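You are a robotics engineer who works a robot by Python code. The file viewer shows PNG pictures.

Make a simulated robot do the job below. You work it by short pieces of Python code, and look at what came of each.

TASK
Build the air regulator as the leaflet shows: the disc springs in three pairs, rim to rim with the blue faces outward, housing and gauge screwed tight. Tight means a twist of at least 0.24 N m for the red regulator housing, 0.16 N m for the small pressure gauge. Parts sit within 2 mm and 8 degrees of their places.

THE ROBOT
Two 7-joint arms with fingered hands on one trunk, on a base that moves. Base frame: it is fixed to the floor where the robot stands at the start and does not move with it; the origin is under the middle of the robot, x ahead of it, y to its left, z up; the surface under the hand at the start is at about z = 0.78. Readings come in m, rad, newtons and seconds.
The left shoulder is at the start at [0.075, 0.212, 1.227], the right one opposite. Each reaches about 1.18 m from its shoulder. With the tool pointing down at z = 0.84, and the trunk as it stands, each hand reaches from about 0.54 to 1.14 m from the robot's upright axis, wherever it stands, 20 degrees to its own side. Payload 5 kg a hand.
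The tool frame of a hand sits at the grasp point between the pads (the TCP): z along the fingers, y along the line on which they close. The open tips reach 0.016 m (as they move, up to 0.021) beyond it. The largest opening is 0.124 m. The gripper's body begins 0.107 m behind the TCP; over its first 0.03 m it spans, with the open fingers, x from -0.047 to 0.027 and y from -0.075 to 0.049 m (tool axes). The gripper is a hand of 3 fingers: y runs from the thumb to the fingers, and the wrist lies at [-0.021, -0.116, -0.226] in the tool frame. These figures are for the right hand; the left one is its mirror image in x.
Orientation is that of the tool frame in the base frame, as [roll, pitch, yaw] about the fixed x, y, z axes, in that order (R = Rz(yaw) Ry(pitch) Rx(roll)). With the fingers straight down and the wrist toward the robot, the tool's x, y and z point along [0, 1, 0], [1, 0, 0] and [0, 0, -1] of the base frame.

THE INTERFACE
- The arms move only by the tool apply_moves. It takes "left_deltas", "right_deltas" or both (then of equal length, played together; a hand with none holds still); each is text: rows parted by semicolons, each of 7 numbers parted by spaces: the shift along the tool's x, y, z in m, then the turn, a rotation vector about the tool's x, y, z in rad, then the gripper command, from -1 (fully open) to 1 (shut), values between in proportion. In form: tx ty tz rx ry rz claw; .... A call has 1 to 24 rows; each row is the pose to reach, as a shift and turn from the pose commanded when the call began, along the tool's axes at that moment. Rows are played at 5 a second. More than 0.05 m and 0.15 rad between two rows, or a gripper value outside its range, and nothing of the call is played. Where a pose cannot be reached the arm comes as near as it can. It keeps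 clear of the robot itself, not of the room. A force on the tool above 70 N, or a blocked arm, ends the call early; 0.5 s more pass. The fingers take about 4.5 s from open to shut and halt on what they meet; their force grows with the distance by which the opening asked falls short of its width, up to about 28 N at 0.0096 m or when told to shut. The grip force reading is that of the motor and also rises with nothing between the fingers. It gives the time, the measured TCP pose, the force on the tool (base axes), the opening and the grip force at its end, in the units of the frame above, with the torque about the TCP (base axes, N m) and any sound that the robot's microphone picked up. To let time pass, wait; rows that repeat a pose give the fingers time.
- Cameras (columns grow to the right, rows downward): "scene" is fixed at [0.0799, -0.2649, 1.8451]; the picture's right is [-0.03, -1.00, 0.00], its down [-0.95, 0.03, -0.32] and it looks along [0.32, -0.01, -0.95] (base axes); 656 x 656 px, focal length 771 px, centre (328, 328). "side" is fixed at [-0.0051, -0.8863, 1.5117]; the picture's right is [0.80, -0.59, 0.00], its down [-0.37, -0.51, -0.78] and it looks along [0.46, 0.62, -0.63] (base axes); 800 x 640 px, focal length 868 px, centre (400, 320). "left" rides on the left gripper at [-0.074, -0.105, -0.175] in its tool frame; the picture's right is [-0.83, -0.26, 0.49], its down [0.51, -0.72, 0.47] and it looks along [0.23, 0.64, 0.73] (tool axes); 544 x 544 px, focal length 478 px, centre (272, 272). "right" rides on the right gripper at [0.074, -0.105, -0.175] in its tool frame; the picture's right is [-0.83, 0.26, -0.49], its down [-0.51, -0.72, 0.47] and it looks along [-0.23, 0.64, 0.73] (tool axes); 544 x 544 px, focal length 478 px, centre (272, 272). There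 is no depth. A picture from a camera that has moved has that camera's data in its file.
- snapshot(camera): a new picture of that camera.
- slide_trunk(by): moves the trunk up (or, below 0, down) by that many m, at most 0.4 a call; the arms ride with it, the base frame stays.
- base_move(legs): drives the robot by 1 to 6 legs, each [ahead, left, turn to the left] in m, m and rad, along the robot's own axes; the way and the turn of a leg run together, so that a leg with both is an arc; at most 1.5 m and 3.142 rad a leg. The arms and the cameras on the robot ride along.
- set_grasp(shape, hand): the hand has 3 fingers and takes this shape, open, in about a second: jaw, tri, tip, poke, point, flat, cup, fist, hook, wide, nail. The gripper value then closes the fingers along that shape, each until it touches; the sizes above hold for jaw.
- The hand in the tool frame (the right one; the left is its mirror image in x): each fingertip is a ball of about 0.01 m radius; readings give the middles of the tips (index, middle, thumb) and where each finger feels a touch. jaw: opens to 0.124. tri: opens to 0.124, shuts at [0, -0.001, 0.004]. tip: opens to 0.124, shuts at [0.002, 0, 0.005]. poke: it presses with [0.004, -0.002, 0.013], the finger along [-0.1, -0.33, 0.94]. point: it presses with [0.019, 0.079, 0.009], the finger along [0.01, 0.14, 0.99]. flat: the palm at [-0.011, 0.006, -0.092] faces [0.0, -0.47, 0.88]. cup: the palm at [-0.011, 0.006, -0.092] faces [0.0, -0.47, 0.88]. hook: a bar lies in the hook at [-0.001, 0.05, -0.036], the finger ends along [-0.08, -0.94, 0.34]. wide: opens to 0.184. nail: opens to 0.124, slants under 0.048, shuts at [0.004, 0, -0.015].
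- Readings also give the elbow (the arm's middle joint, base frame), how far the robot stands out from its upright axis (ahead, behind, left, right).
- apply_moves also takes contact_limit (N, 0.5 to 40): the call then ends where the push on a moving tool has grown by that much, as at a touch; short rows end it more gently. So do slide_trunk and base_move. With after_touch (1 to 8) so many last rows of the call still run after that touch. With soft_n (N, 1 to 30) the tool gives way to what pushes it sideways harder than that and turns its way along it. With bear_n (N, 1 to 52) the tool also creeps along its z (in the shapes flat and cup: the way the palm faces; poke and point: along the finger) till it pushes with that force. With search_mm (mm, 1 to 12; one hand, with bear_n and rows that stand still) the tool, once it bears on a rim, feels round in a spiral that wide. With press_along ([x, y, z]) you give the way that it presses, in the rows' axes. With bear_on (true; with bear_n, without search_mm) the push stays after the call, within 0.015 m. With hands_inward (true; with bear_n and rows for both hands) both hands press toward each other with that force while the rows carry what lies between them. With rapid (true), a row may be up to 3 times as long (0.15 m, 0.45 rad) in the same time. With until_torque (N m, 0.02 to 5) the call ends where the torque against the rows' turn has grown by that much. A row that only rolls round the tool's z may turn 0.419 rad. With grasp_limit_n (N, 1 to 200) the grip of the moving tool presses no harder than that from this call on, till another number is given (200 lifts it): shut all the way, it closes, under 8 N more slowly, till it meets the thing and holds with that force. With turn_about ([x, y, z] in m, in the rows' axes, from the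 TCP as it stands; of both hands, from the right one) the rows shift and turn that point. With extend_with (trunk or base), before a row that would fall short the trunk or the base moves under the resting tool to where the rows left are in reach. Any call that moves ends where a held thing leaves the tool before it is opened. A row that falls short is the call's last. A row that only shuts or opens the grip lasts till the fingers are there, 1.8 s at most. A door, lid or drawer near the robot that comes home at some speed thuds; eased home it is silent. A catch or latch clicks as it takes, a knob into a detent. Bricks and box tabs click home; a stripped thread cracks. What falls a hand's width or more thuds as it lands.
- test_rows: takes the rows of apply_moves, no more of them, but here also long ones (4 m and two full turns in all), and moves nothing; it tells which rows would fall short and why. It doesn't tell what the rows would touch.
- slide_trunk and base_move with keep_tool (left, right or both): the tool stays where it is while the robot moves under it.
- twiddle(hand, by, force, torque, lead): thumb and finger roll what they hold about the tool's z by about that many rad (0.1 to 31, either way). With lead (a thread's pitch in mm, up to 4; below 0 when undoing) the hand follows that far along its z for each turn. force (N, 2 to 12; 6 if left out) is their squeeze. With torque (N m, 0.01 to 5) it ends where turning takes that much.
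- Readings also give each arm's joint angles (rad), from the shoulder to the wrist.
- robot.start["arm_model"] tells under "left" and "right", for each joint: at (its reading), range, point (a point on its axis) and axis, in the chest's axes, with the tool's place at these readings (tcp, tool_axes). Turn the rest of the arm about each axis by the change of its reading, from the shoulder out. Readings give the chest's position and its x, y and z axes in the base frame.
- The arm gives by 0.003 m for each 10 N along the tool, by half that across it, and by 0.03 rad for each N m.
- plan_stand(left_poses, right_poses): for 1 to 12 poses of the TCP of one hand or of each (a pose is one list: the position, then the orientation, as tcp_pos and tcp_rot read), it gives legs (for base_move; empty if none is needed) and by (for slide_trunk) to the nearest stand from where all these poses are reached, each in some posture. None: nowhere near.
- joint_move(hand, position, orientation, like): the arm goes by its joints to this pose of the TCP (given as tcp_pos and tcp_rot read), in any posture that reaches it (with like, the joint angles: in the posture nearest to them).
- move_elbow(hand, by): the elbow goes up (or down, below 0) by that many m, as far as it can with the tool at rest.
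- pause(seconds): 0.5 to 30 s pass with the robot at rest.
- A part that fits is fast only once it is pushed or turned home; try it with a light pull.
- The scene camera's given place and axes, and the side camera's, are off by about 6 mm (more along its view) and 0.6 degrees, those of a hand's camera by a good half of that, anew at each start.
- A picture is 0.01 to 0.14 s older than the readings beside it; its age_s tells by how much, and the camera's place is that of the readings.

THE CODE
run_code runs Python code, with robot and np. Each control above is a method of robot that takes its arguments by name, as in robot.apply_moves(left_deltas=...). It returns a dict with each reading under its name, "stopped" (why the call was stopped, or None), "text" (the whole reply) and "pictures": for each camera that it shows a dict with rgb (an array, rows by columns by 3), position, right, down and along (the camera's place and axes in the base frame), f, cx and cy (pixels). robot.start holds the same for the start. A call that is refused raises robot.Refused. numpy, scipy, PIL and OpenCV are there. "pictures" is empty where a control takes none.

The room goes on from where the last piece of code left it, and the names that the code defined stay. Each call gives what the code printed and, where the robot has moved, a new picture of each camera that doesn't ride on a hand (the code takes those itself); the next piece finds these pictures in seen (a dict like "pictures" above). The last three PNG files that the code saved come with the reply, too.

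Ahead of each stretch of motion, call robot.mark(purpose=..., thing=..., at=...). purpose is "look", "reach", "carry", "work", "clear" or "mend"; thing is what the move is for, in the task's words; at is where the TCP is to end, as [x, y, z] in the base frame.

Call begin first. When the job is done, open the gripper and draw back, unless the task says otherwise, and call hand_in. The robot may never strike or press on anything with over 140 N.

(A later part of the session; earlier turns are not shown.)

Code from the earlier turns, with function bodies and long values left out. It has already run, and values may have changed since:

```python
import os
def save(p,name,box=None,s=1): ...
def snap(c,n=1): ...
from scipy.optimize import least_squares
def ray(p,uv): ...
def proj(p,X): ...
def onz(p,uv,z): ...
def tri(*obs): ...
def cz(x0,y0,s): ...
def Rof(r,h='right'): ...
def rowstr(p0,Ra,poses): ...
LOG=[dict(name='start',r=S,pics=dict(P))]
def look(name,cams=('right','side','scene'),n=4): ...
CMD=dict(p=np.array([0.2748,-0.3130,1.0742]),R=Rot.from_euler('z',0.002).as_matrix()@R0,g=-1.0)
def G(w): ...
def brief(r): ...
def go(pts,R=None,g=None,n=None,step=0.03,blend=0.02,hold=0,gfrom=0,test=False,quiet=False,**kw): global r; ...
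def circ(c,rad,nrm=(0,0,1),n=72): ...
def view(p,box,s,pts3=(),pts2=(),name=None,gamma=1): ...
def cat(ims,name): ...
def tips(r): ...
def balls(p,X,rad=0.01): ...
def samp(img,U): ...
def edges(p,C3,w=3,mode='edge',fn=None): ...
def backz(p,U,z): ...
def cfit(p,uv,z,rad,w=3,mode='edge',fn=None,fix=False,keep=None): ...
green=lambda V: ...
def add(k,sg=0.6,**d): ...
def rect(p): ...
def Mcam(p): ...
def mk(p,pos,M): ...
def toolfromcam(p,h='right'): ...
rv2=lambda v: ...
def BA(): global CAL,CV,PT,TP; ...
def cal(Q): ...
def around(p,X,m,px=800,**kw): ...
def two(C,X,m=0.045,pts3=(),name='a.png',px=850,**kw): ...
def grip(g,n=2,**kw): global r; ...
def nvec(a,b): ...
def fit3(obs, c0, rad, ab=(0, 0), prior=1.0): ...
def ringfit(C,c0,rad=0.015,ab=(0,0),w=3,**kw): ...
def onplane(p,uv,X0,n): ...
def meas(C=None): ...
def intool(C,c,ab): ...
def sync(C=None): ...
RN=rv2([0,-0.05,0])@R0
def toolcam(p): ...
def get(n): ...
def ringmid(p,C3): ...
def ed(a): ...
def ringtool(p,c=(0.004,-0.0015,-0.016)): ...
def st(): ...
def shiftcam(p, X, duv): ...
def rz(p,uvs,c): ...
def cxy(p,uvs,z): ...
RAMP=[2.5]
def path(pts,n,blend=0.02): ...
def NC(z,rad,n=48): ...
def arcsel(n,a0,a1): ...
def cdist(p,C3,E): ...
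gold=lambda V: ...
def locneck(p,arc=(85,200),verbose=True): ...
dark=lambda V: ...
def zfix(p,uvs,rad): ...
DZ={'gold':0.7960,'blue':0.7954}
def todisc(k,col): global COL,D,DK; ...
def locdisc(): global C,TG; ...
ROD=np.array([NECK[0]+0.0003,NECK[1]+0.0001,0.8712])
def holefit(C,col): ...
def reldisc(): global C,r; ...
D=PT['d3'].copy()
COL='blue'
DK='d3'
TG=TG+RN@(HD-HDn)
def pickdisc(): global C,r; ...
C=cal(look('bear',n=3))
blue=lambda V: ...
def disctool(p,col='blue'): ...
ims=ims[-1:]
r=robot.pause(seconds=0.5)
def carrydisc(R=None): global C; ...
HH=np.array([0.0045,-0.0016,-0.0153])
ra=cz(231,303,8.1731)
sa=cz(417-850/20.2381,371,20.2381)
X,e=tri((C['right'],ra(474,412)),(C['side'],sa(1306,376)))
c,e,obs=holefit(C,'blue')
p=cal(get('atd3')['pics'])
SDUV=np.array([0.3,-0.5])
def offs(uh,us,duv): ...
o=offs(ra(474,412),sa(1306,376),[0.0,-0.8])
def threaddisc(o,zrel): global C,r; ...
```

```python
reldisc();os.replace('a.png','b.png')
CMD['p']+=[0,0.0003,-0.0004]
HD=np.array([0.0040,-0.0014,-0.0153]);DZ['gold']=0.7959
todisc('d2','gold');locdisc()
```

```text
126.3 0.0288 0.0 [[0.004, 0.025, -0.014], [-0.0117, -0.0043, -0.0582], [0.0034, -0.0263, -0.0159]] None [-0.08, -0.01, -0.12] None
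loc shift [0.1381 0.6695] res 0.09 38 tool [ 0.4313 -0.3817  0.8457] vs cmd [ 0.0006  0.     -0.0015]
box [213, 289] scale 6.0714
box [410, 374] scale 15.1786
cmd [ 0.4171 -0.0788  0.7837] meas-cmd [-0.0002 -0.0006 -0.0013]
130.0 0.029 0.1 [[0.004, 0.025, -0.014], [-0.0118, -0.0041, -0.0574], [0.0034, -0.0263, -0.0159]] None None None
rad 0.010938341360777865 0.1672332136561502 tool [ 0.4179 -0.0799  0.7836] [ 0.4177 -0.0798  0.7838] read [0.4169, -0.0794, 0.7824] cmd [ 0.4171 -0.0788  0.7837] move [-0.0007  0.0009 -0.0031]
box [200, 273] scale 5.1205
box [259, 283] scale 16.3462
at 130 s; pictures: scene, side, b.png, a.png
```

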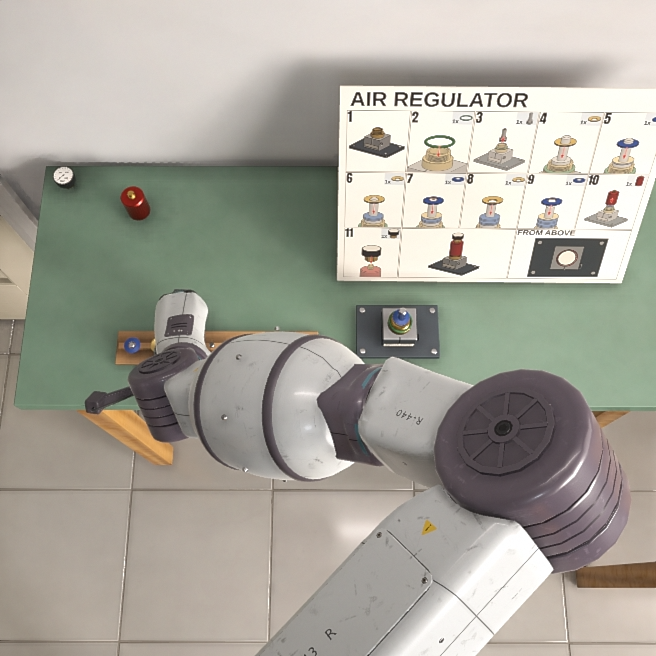

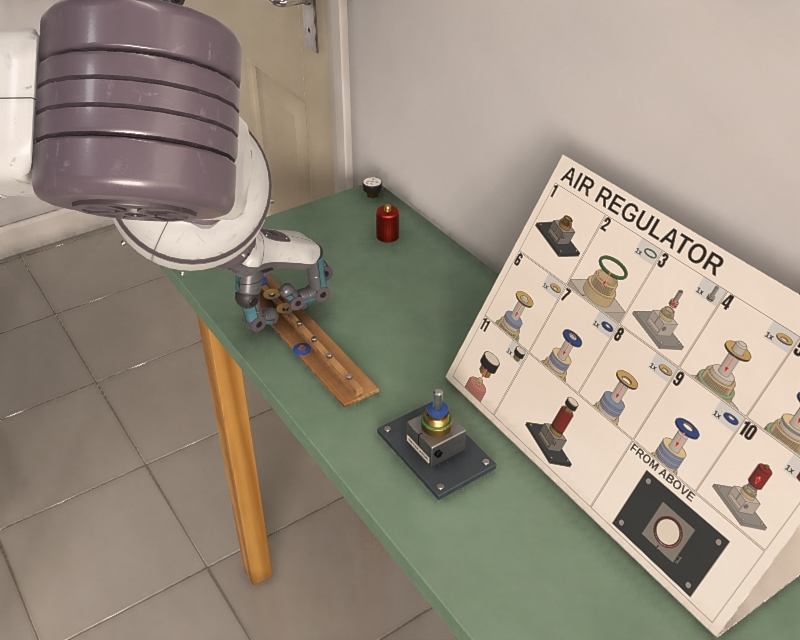

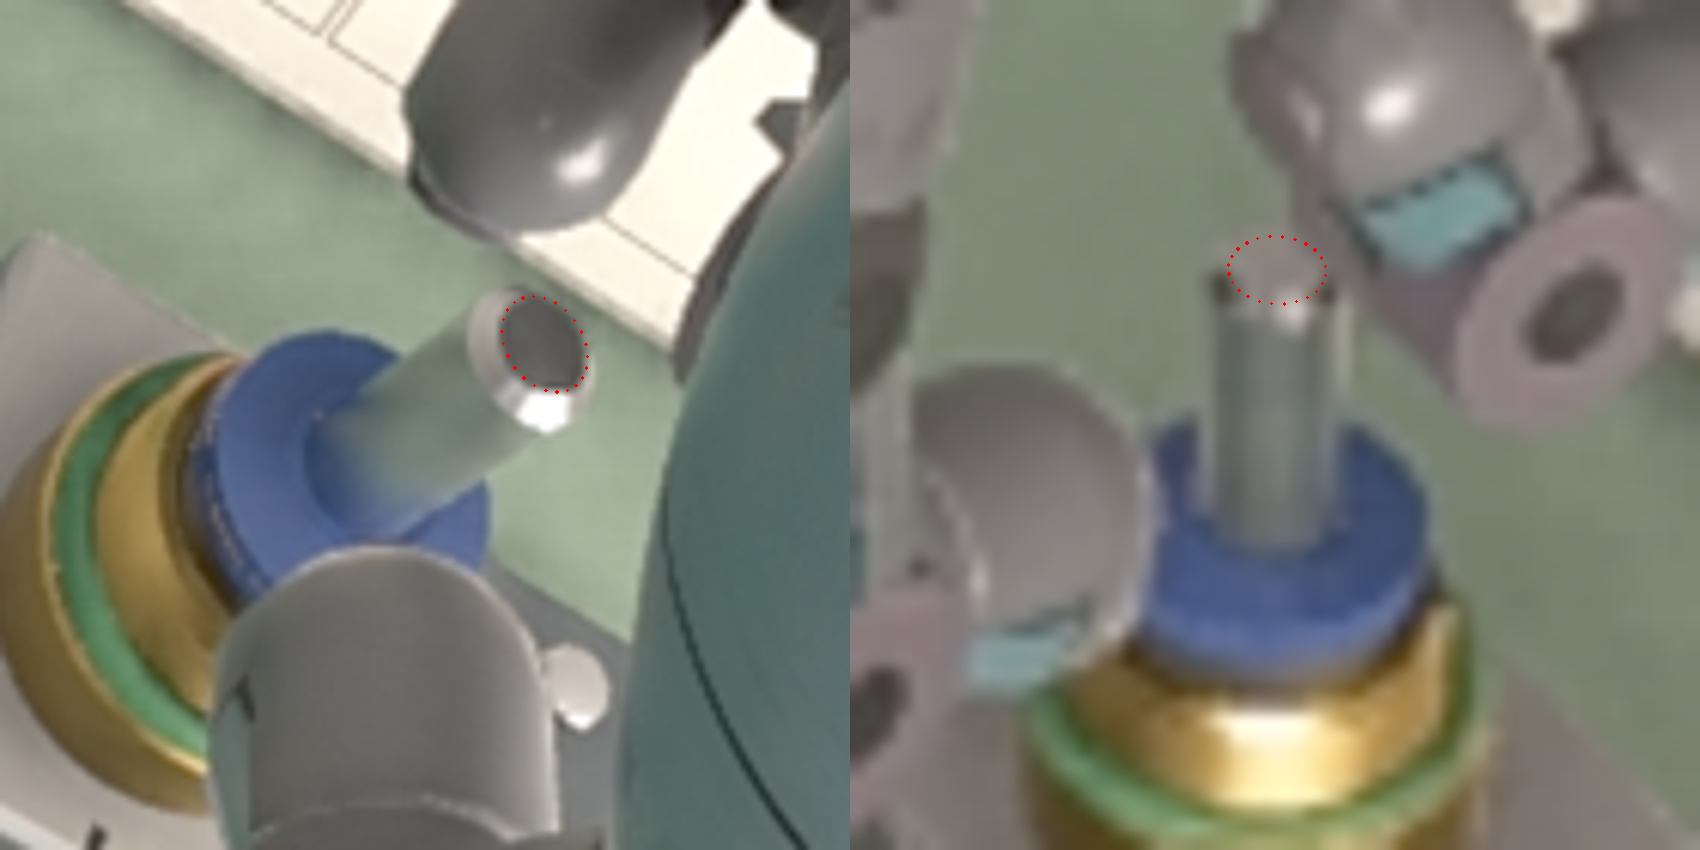

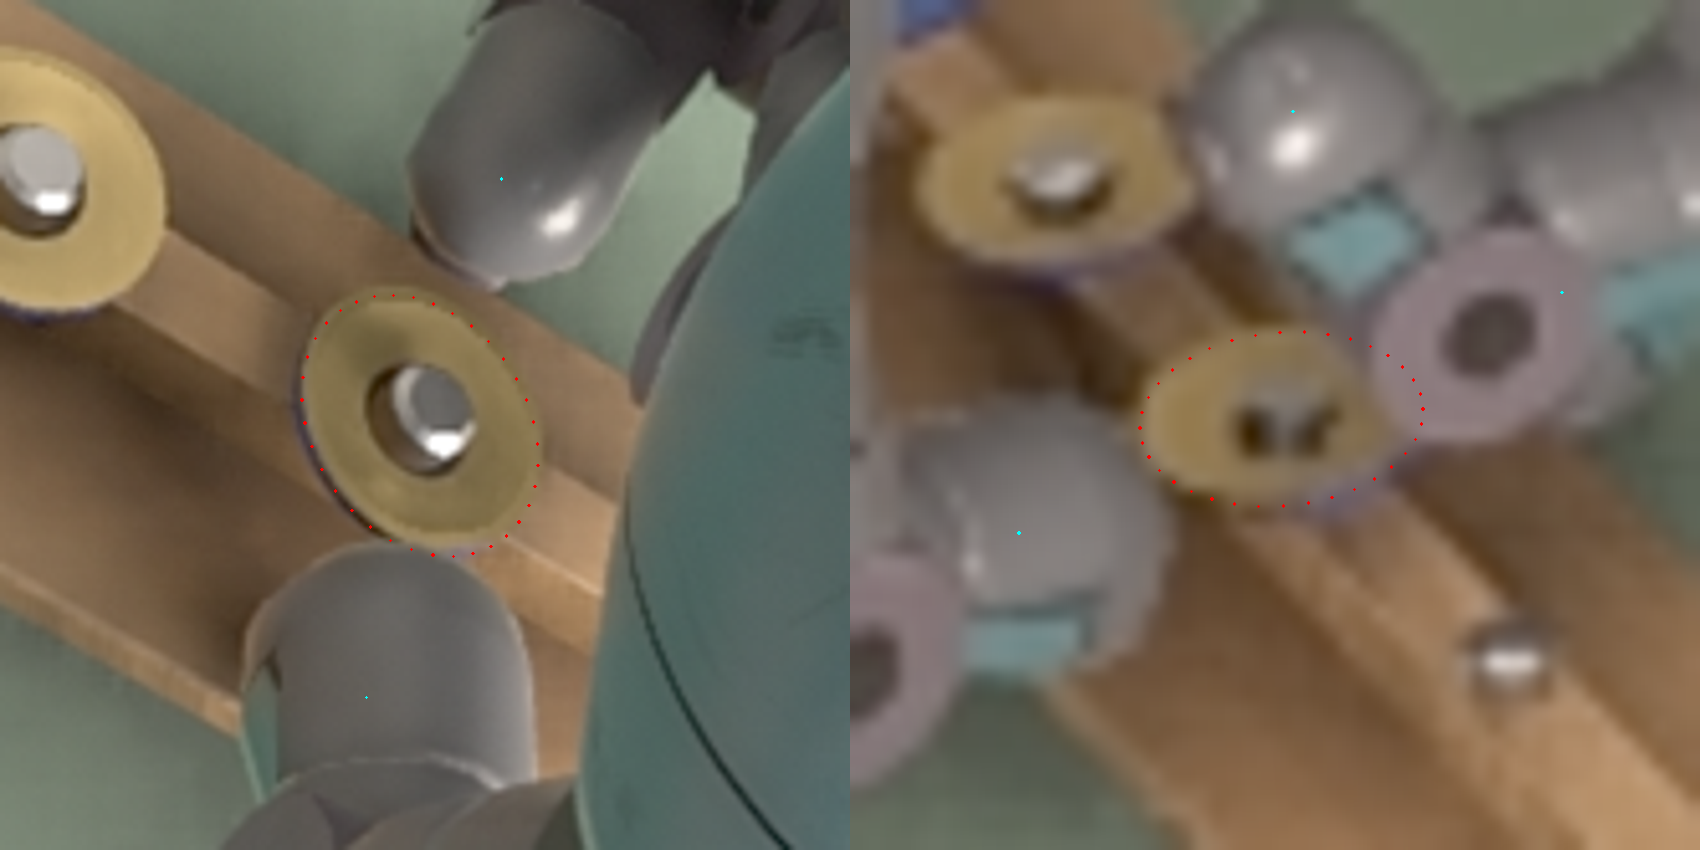

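```python
HUBS=[((343.1,351.4),(0.4125,-0.1926,0.7837)),((327.0,334.6),(0.4142,-0.1547,0.7832)),((312.5,318.4),(0.4155,-0.1167,0.7837))]
s=least_squares(lambda h:np.r_[np.concatenate([proj(CV['side'],np.array(t)+RN@h)-u for u,t in HUBS]),(h[0]+0.024)*1000],[-0.024,0.005,-0.04],x_scale=1e-3);HUB=s.x;print(HUB,s.fun)
def hubfix(uv,t2):
    v=ray(C['right'],proj(C['right'],D))[1]
    s=least_squares(lambda a:proj(CV['side'],np.array(t2)+v*a[0]+RN@HUB)-uv,[0.],x_scale=1e-3);print('along',s.x,s.fun,v*s.x[0]);return v*s.x[0]
dv=hubfix((298.1,303.5),(0.4177,-0.0798,0.7838));TG=TG-0.6*dv
def pickgold():
    global r,C,ims
    go([TG],n=2,quiet=True);print(r['right_ft_force']);ims=[snap('right')]
    r=robot.apply_moves(right_deltas='0 0 0 0 0 0 1',grasp_limit_n=4.5);CMD['g']=1;st();ims.append(snap('right'))
    go([TG+[0,0,0.002]],n=3,quiet=True);st()
    C=cal(look('grip'+DK,n=2));ims.append(C['right'])
    if r['stopped']: sync(C)
    cat([view(q,(245,295,325,405),5.5,gamma=0.7) for q in ims]+[view(get('overd5')['pics']['right'],(245,295,325,405),5.5,gamma=0.7)],'a.png')
pickgold()
```

```text
[-0.024  0.003 -0.038] [ 0.2275 -0.1064  0.4117  0.1352 -0.6463 -0.016   0.0169]
along [0.0004] [ 0.1445 -0.1757] [ 0.0002 -0.0001 -0.0003]
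cmd [ 0.4162 -0.0778  0.7808] meas-cmd [ 0.0001 -0.0008  0.0003]
[0.2, -0.3, 2.3]
132.1 0.0181 4.7 [[0.0044, 0.0171, -0.0136], [-0.0121, -0.0052, -0.0632], [0.0027, -0.0218, -0.0161]] [[0.0062, 0.0098, -0.0118], None, [0.0037, -0.0128, -0.0174]] [-0.08, -0.18, 1.2] None
cmd [ 0.4162 -0.0778  0.7828] meas-cmd [ 0.0001 -0.0003 -0.0015]
133.0 0.0156 4.0 [[0.0044, 0.0171, -0.0136], [-0.0116, -0.004, -0.0672], [0.0025, -0.0219, -0.0165]] [[0.0041, 0.0092, -0.0143], None, [0.0041, -0.0128, -0.0158]] None None
at 133 s; pictures: scene, side, a.png
```

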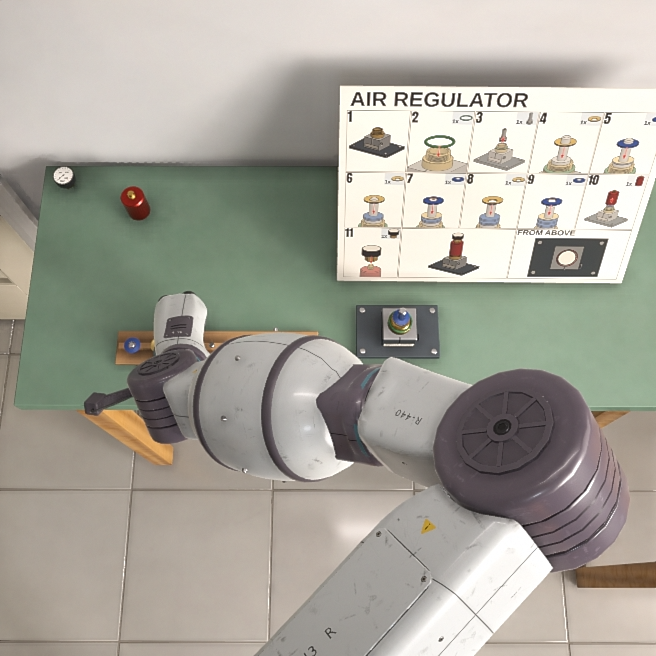

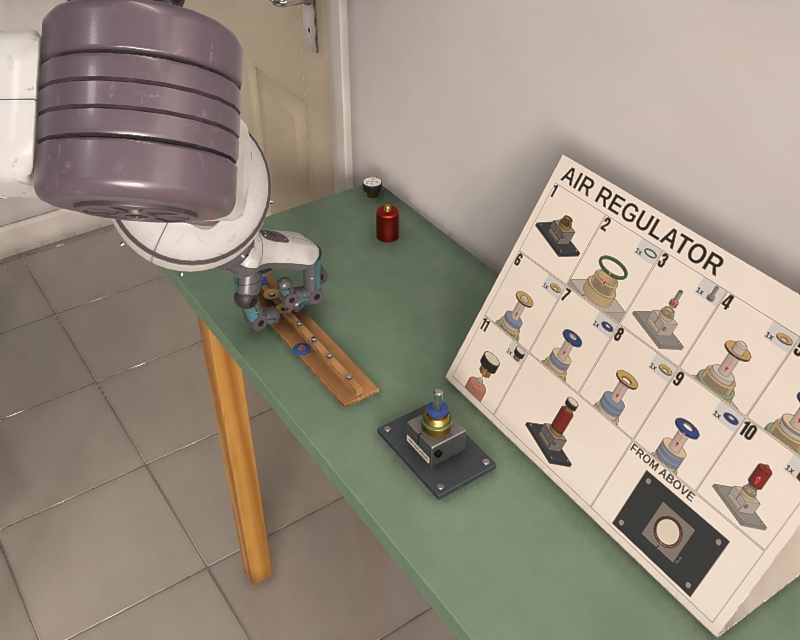

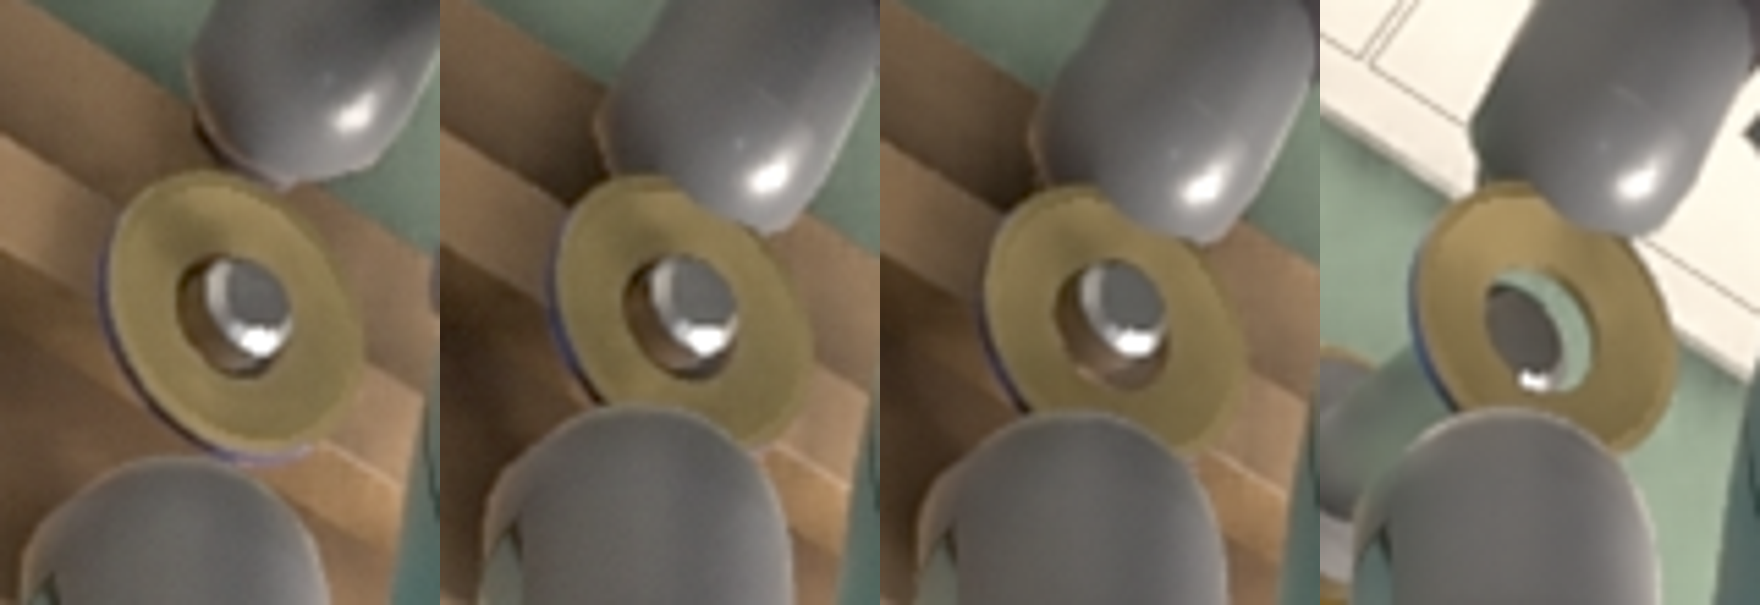

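```python
CMD['p'][2]-=0.0006
HH=np.array([0.0039,-0.0021,-0.0153])
carrydisc()
```

```text
cmd [ 0.4172 -0.0898  0.8172] meas-cmd [ 0.0003  0.0002 -0.0003]
135.3 0.0155 4.1 [[0.0044, 0.0171, -0.0136], [-0.0116, -0.004, -0.0672], [0.0025, -0.0219, -0.0165]] [[0.0046, 0.0101, -0.0143], None, [0.0038, -0.0133, -0.016]] None None
cmd [ 0.4314 -0.3823  0.8605] meas-cmd [ 0.0003 -0.0012 -0.0001]
140.5 0.0155 4.0 [[0.0044, 0.0171, -0.0136], [-0.0116, -0.004, -0.0672], [0.0025, -0.0219, -0.0165]] [[0.0047, 0.0091, -0.0138], None, [0.0042, -0.0135, -0.0163]] None None
loc shift [ 1.3995 -0.6415] res 0.01 38 tool [ 0.4314 -0.3831  0.8607] vs cmd [-0.     -0.0007  0.0002]
box [229, 306] scale 8.1731
box [417, 371] scale 20.2381
at 141 s; pictures: scene, side, a.png
```

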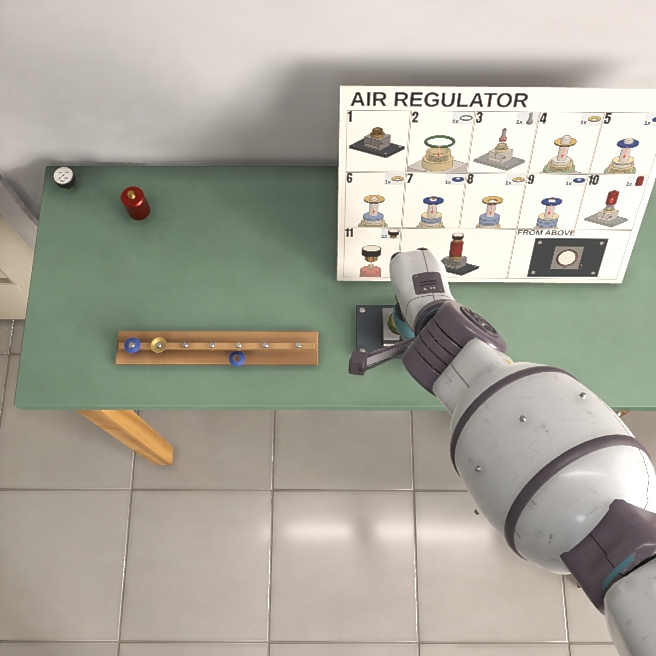

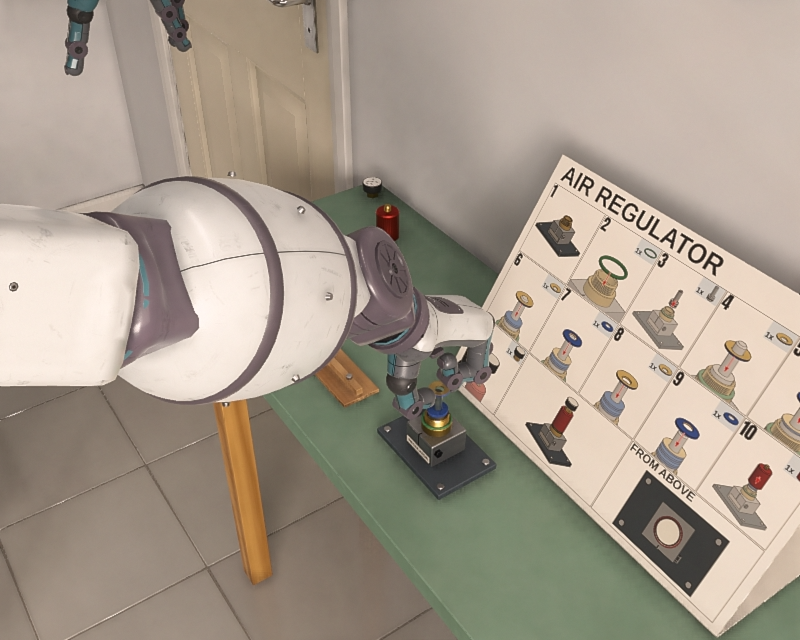

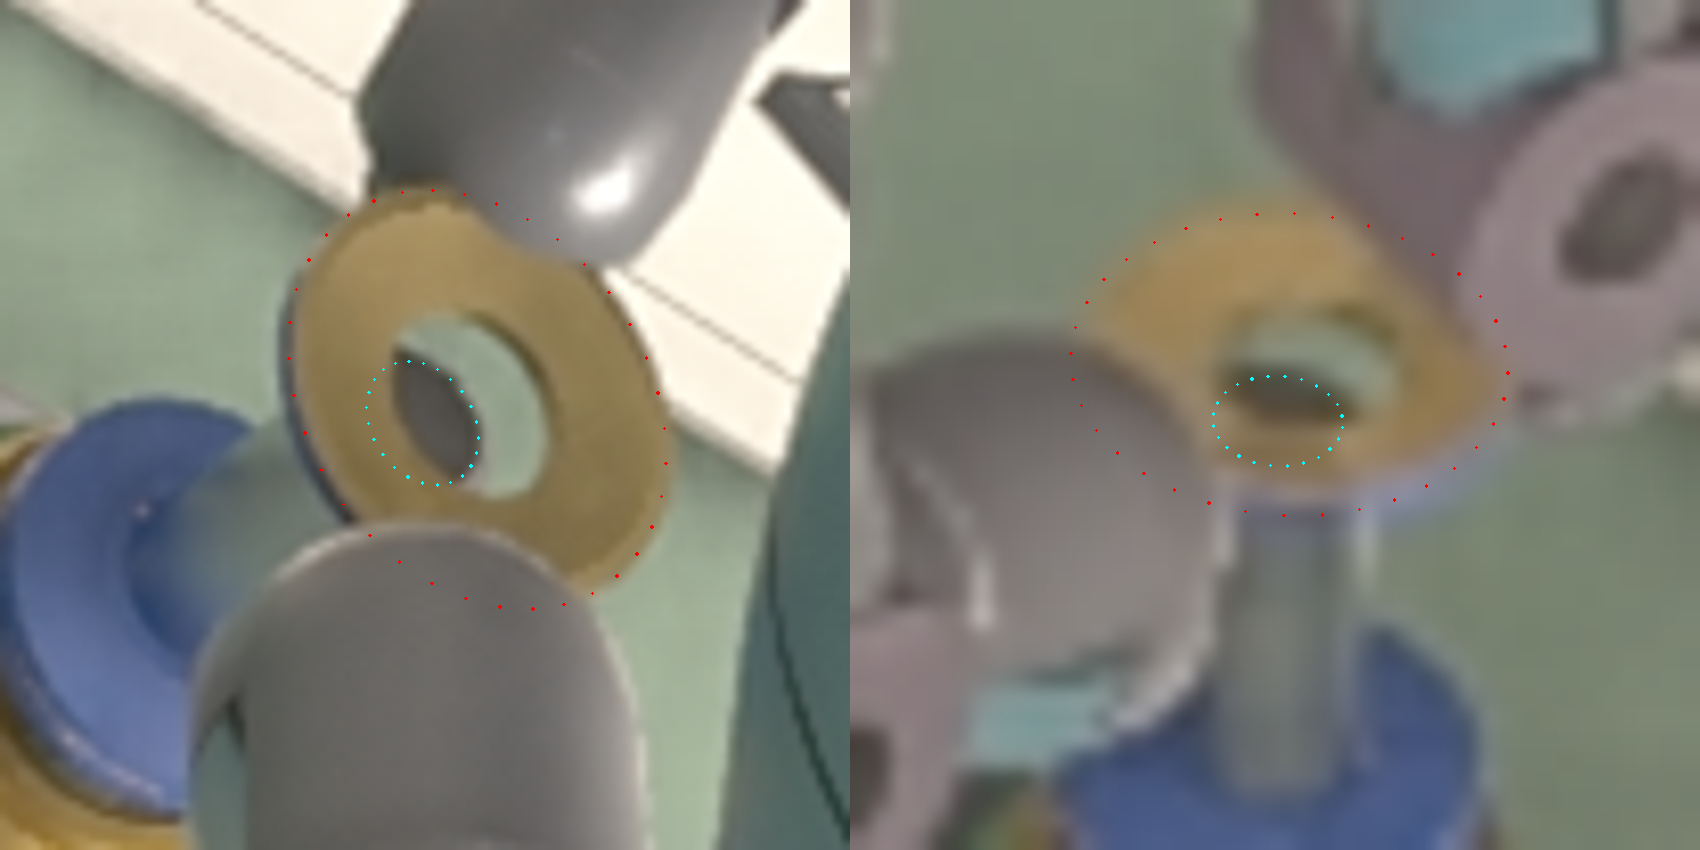

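```python
import inspect
ra=cz(229,306,8.1731); sa=cz(417-850/20.2381,371,20.2381)
o=offs(ra(469,407),sa(1308,366),[0,-1.0]); print(o, CMD)
```

```text
offset [ 0.0002 -0.0011  0.0033] [array([ 0.6, -1.2]), array([-0.3,  0.4])]
[ 0.0002 -0.0011  0.0033] {'p': array([ 0.4314, -0.3823,  0.8605]), 'R': array([[ 0.    ,  0.9988,  0.05  ],
       [ 1.    , -0.    , -0.    ],
       [ 0.    ,  0.05  , -0.9988]]), 'g': 1}
at 141 s; pictures: none, as the robot has not moved
```

```python
threaddisc(o,0.863)
```

```text
142.7 0.004 2.2 [[0.0066, 0.0108, -0.0125], [-0.013, -0.0041, -0.0574], [0.0023, -0.0157, -0.0157]] [[0.0033, 0.0033, -0.0142], None, [0.0035, -0.0068, -0.0148]] None stopped in row 9 (right hand): the held thing left the tool; the commanded pose is now the measured one
[0.2, -0.6, 1.1] [0.4325, -0.3816, 0.849] [ 0.4312 -0.3813  0.849 ]
box [214, 286] scale 5.9859
box [410, 371] scale 15.1786
at 143 s; pictures: scene, side, a.png
```

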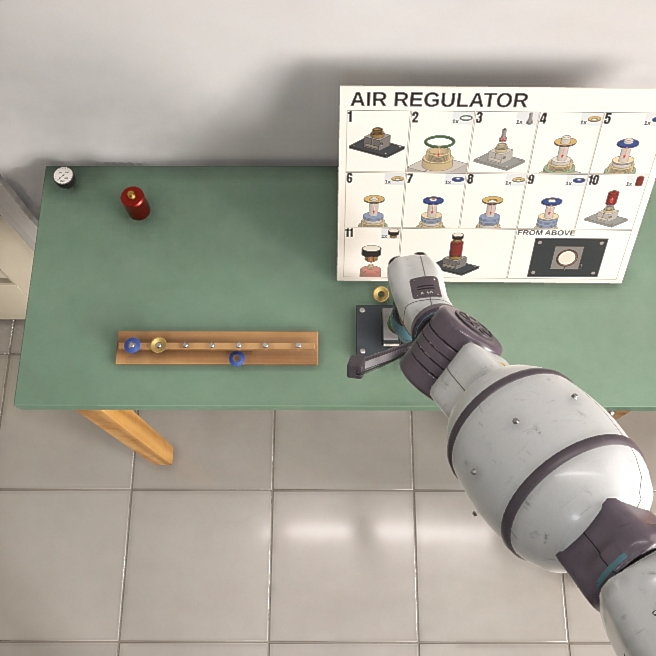

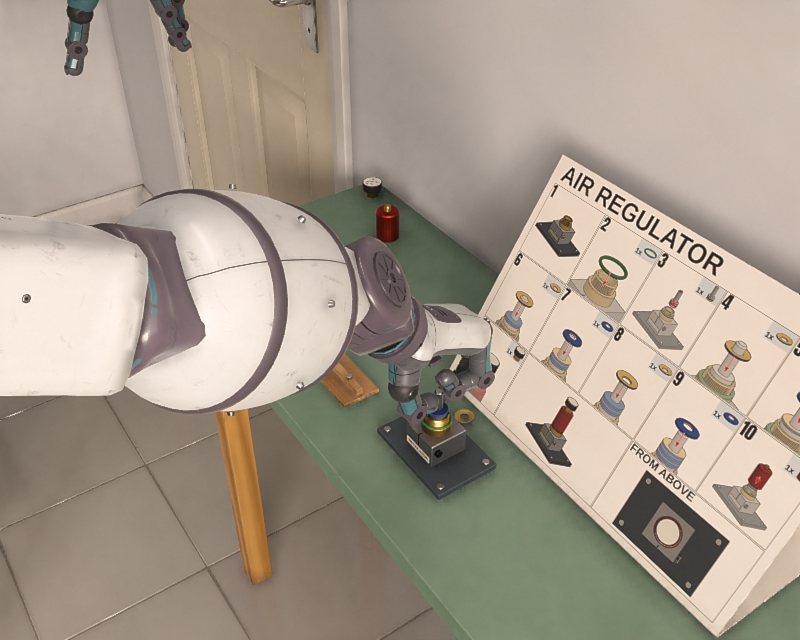

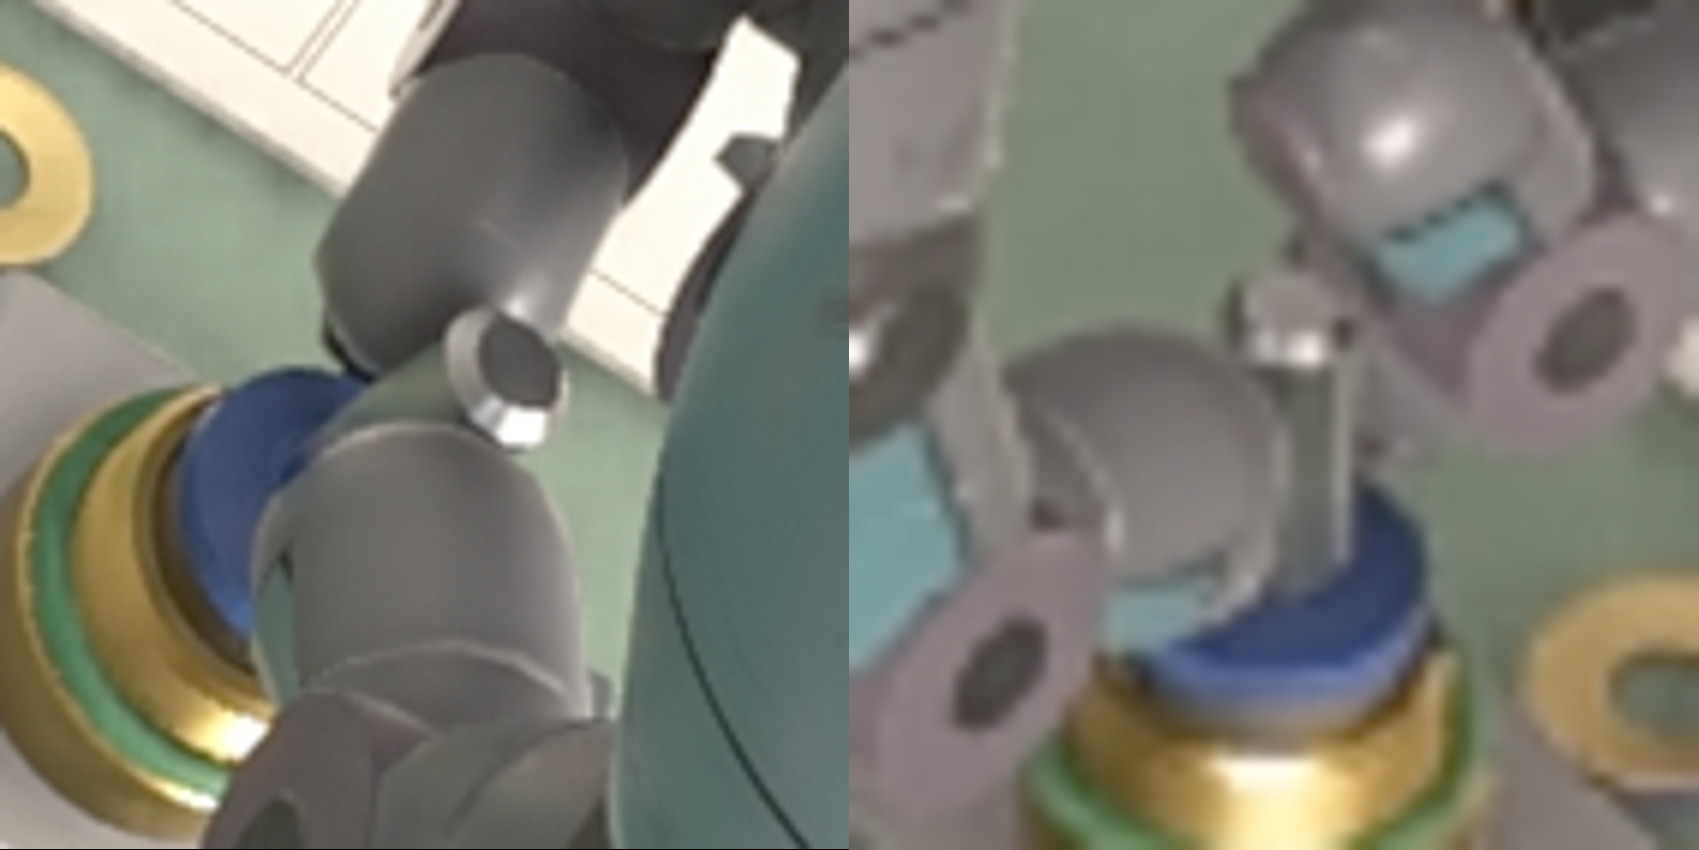

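```python
print(C.keys())
X,e=tri((C['scene'],(381,294)),(C['side'],(464,415)));print(X,e)
cat([view(C['scene'],(345,265,425,345),9),view(C['side'],(430,380,510,460),9),view(C['right'],(0,0,544,544),720/544)],'a.png')
```

```text
dict_keys(['right', 'side', 'scene'])
[ 0.4871 -0.3581  0.7848] [array([-0. ,  0.1]), array([ 0.1, -0.1])]
at 143 s; pictures: none, as the robot has not moved
```

View /workdir/runs/start0/a.png

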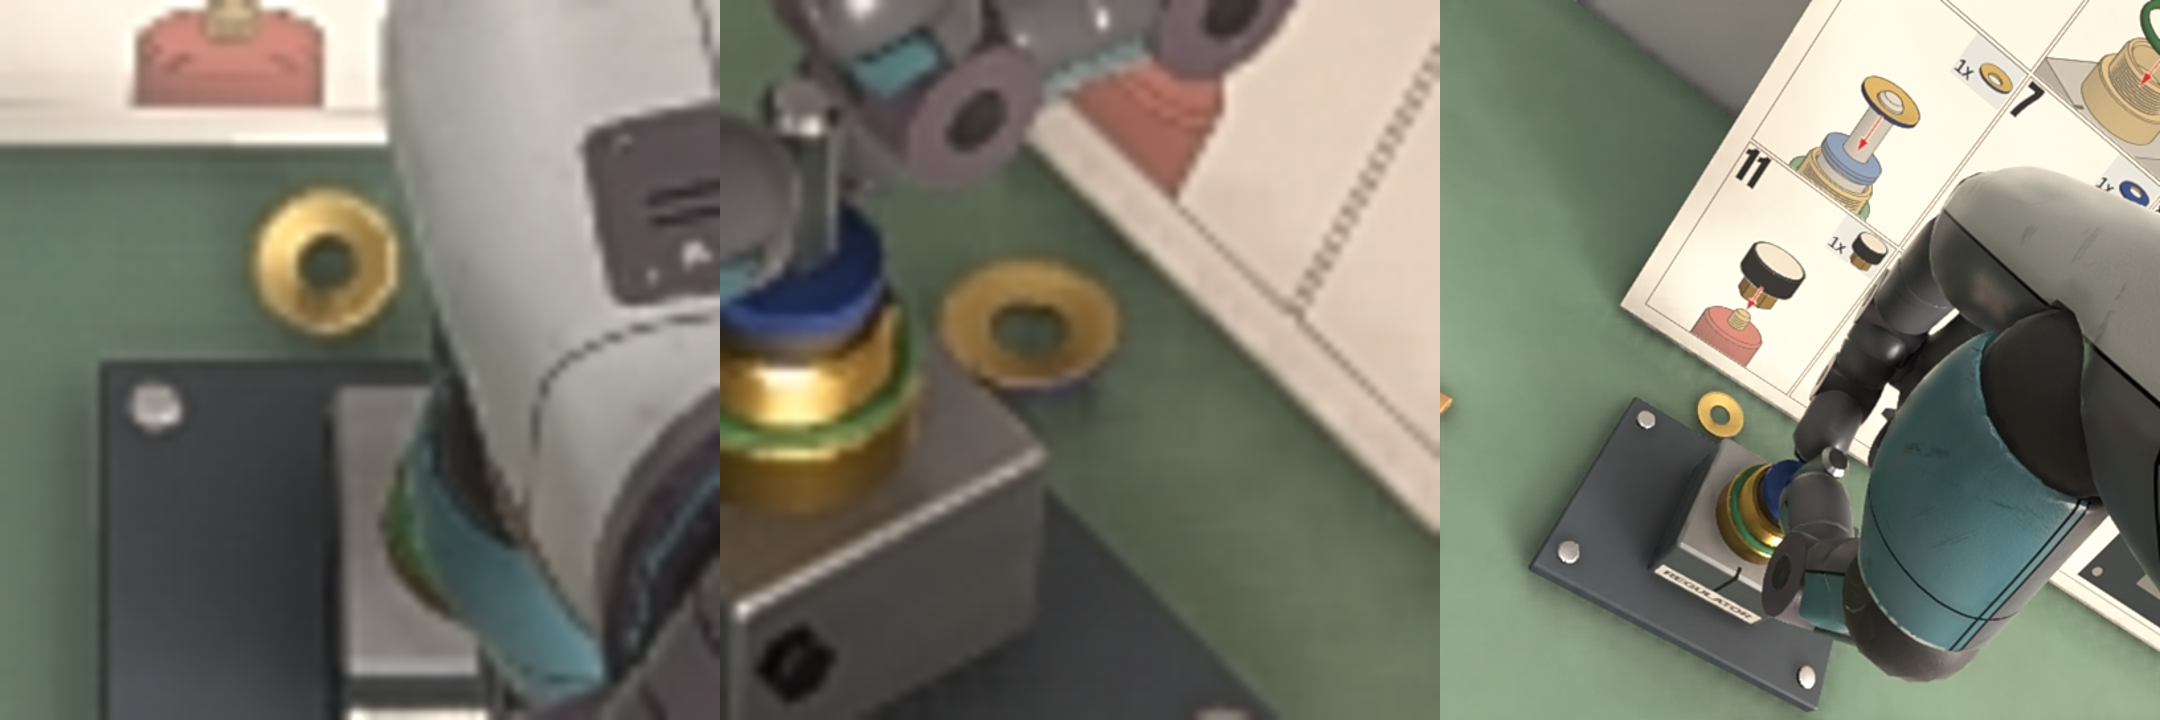

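```python
brief(r)
print([e['name'] for e in LOG])
ims=[]
for n in ['overd5','ond5','overd3','ond3','overd2','ond2']:
    try:
        e=get(n);ims.append(view(e['pics']['right'],(250,310,330,400),4.4,gamma=0.7));print(n,e['r']['right_tcp_pos'],cal(e['pics'])['right']['tool'][0],e['r']['right_fingertips'],e['r'].get('right_touch'))
    except Exception as ex: print(n,ex)
cat(ims,'a.png')
Co=cal(get('overd2')['pics']);Co['right']=locneck(Co['right']);two(Co,ROD,m=0.022,gamma=0.7,name='b.png')
Cn=dict(C);Cn['right']=locneck(C['right'])
print(Co['right']['tool'][0],Cn['right']['tool'][0])
```

```text
clock: 142.7
right_tcp_pos: [0.4325, -0.3816, 0.849]
right_tcp_rot: [3.096, 0.003, 1.572]
right_ft_force: [0.2, -0.6, 1.1]
right_moment: [0.03, 0.0, 0.01]
right_gripper_width: 0.004
right_gripper_force: 2.2
right_shape: nail
right_fingertips: [[0.0066, 0.0108, -0.0125], [-0.013, -0.0041, -0.0574], [0.0023, -0.0157, -0.0157]]
right_touch: [[0.0033, 0.0033, -0.0142], -, [0.0035, -0.0068, -0.0148]]
right_joint angles: [-0.208, 1.845, 0.176, 1.885, 0.944, -0.435, 0.958]
right_elbow: [-0.0479, -0.5217, 1.3064]
right joints allow a turn about the tool's z of: [2.793, -0.175]
chest position: [-0.1808, 0.1479, 1.2357]
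stopped in row 9 (right hand): the held thing left the tool; the commanded pose is now the measured one
['start', 'stand', 'overring', 'atring', 'ringgrip', 'ringlift', 'ringslip', 'ringopen', 'nail', 'nail2', 'atring2', 'ringgrip2', 'ringlift2', 'ringopen2', 'nudge0', 'nudge1', 'nudge2', 'atring3', 'ringgrip3', 'ringlift3', 'ringover', 'ringdrop', 'nudge3', 'nudge4', 'ringgrip4', 'ringover', 'ringon', 'ringrel', 'atstem', 'stemgrip', 'stemlift', 'stemover', 'stemin', 'atd5', 'gripd5', 'overd5', 'ond5', 'reld5', 'atd4', 'gripd4', 'overd4', 'dropd4', 'atd3', 'gripd3', 'bear', 'overd3', 'ond3', 'reld3', 'atd2', 'gripd2', 'overd2', 'ond2']
overd5 [0.4305, -0.3833, 0.8609] [ 0.4298 -0.3837  0.8603] [[0.006, 0.0171, -0.014], [-0.0128, -0.0039, -0.0688], [0.0028, -0.0224, -0.0162]] [[0.0045, 0.0093, -0.0153], None, [0.0041, -0.0131, -0.0155]]
ond5 [0.4317, -0.3817, 0.8442] [ 0.4317 -0.3829  0.8417] [[0.0063, 0.0156, -0.0138], [-0.0128, -0.0039, -0.0688], [0.0028, -0.0224, -0.0162]] [[0.0055, 0.0082, -0.0145], None, [0.0042, -0.0129, -0.0154]]
overd3 [0.4321, -0.3816, 0.8595] [ 0.4305 -0.3834  0.8583] [[0.0051, 0.0167, -0.0136], [-0.0122, -0.0044, -0.0669], [0.002, -0.0213, -0.016]] [[0.0044, 0.0102, -0.0138], None, [0.0028, -0.0117, -0.0147]]
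ond3 [0.4299, -0.3802, 0.8467] [ 0.431  -0.3821  0.8453] [[0.0052, 0.0176, -0.0143], [-0.0122, -0.0044, -0.0669], [0.0042, -0.0198, -0.0163]] [[0.0049, 0.01, -0.0147], None, [0.0041, -0.0118, -0.0159]]
overd2 [0.4317, -0.3835, 0.8604] [ 0.4318 -0.3835  0.8611] [[0.0044, 0.0171, -0.0136], [-0.0116, -0.004, -0.0672], [0.0025, -0.0219, -0.0165]] [[0.0047, 0.0091, -0.0138], None, [0.0042, -0.0135, -0.0163]]
ond2 [0.4325, -0.3816, 0.849] [ 0.4314 -0.3821  0.8491] [[0.0066, 0.0108, -0.0125], [-0.013, -0.0041, -0.0574], [0.0023, -0.0157, -0.0157]] [[0.0033, 0.0033, -0.0142], None, [0.0035, -0.0068, -0.0148]]
loc shift [ 1.3995 -0.6415] res 0.01 38 tool [ 0.4314 -0.3831  0.8607] vs cmd [ 0.0002 -0.0018  0.0117]
box [229, 306] scale 8.1731
box [417, 371] scale 20.2381
loc shift [1.2179 0.9095] res 0.1 38 tool [ 0.4316 -0.3814  0.8489] vs cmd [ 0.0004 -0.0001 -0.0001]
[ 0.4314 -0.3831  0.8607] [ 0.4316 -0.3814  0.8489]
at 143 s; pictures: b.png
```

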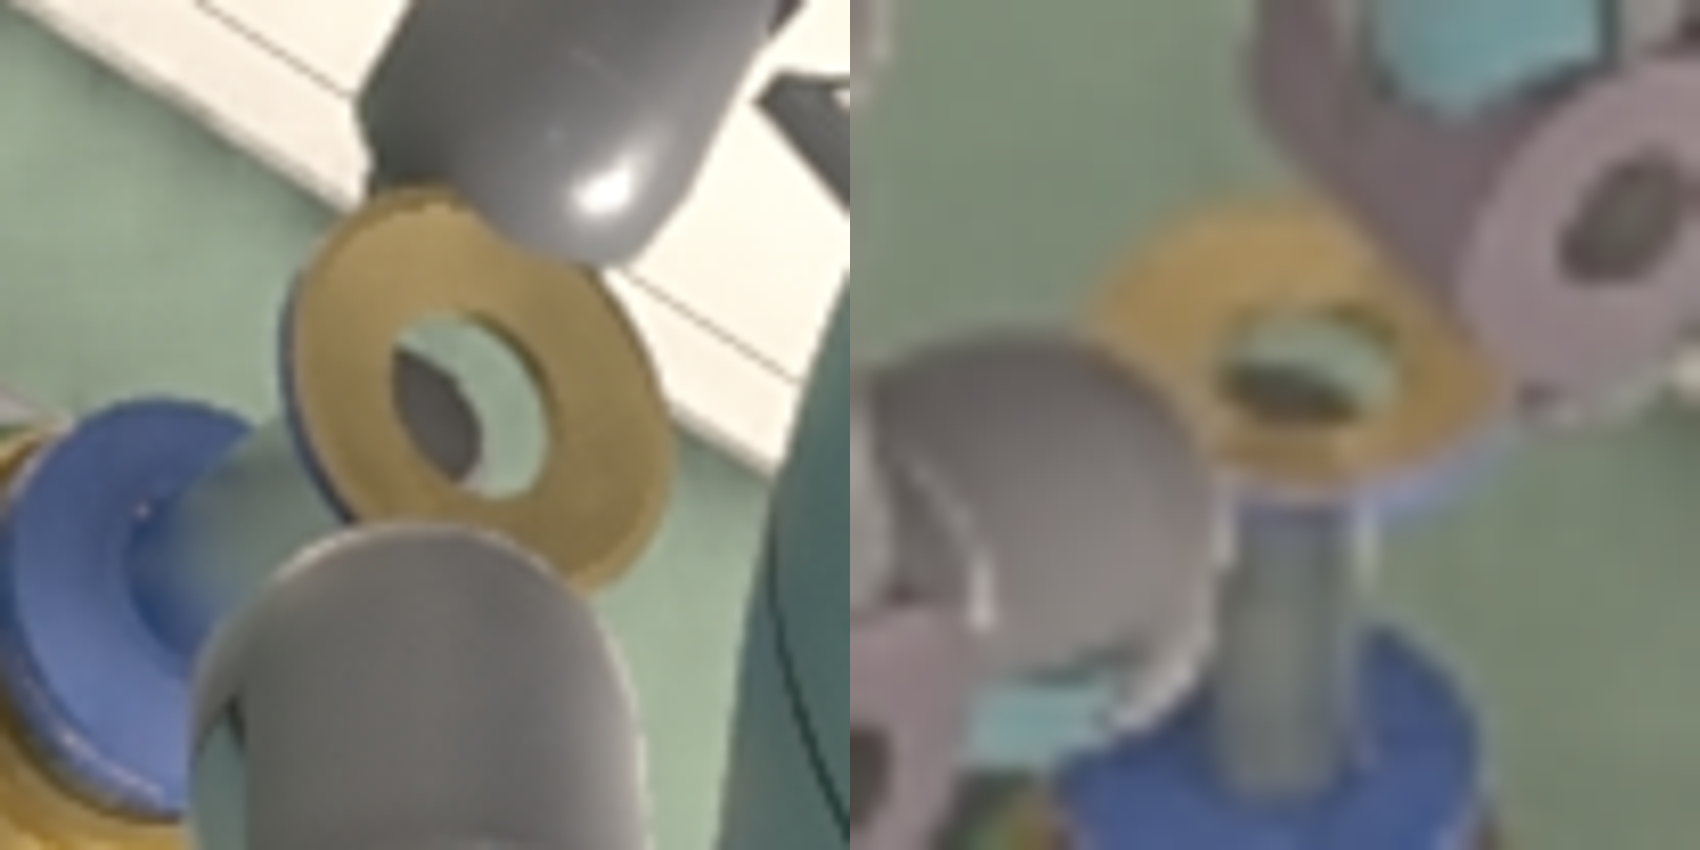

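```python
Cn['scene']=cal({'scene':snap('scene',6)})['scene'];Cn['side']=cal({'side':snap('side',6)})['side']
sc=cz(345,265,9);sd=cz(430-80,380,9);rh=cz(-1440*544/720,0,720/544)
print('plate far-left corner',tri((Cn['scene'],sc(101,362)),(Cn['right'],rh(1637,398))))
print('plate far edge',onz(Cn['scene'],sc(400,361),0.79),onz(Cn['side'],sd(1200,650),0.79))
print('leaflet foot',[onz(Cn['scene'],sc(u,146),0.78) for u in(20,200,370)],[onz(Cn['side'],sd(*u),0.78) for u in((1030,142),(1240,342),(1435,533))],[onz(Cn['right'],rh(*u),0.78) for u in((1621,305),(1790,428))])
print('leaflet top-left',tri((Cn['scene'],(341,87)),(Cn['side'],(562,155))))
print('leaflet bottom-left',tri((Cn['scene'],(337.5,280)),(Cn['right'],rh(1621,305))))
c=np.array([0.4871,-0.3581,0.784]);ab=np.zeros(2)
for w in(4,2,1.5):
    obs=[]
    for k in('right','side','scene'):
        E,s,ok=edges(Cn[k],circ(c,0.0112,n=60),w,mode='fall',fn=gold);ok&=s>0.4*np.median(s);obs.append((Cn[k],E[ok]))
    c,ab,e=fit3(obs,c,0.0112,ab)
print(c,ab,e)
for k in('right','side','scene'): print(k,cfit(Cn[k],proj(Cn[k],c),0.7835,0.0112,mode='fall',fn=gold)[:2])
print('block far right top corner',onz(Cn['side'],sd(1047,457),0.8197),'far left',onz(Cn['right'],rh(1722,440),0.8197))
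two(Cn,c,m=0.04,pts3=[circ(c,0.0112,n=36)])
```

```text
plate far-left corner (array([ 0.4714, -0.3213,  0.7838]), [array([ 0.2, -0. ]), array([-0.5, -0.3])])
plate far edge [ 0.4675 -0.369   0.79  ] [ 0.4637 -0.419   0.79  ]
leaflet foot [array([ 0.5113, -0.3096,  0.78  ]), array([ 0.5102, -0.3393,  0.78  ]), array([ 0.5092, -0.3674,  0.78  ])] [array([ 0.5114, -0.3301,  0.78  ]), array([ 0.5095, -0.375 ,  0.78  ]), array([ 0.5072, -0.4152,  0.78  ])] [array([ 0.5146, -0.2945,  0.78  ]), array([ 0.5019, -0.3938,  0.78  ])]
leaflet top-left (array([ 0.6585, -0.3023,  1.0456]), [array([-0.2,  0.4]), array([ 0.4, -0.3])])
leaflet bottom-left (array([ 0.5127, -0.2949,  0.7825]), [array([-0.2,  0.1]), array([0.5, 0.2])])
[ 0.4865 -0.3574  0.7835] [-0.0847  0.0458] 0.23940898034078417
right (array([ 0.4859, -0.3583,  0.7835]), np.float64(0.012280179609159083))
side (array([ 0.4876, -0.3583,  0.7835]), np.float64(0.01219108014282574))
scene (array([ 0.4866, -0.3575,  0.7835]), np.float64(0.011978876920855003))
block far right top corner [ 0.45   -0.4036  0.8197] far left [ 0.4498 -0.3547  0.8197]
box [145, 246] scale 6.4394
box [429, 382] scale 12.5
at 143 s; pictures: a.png
```

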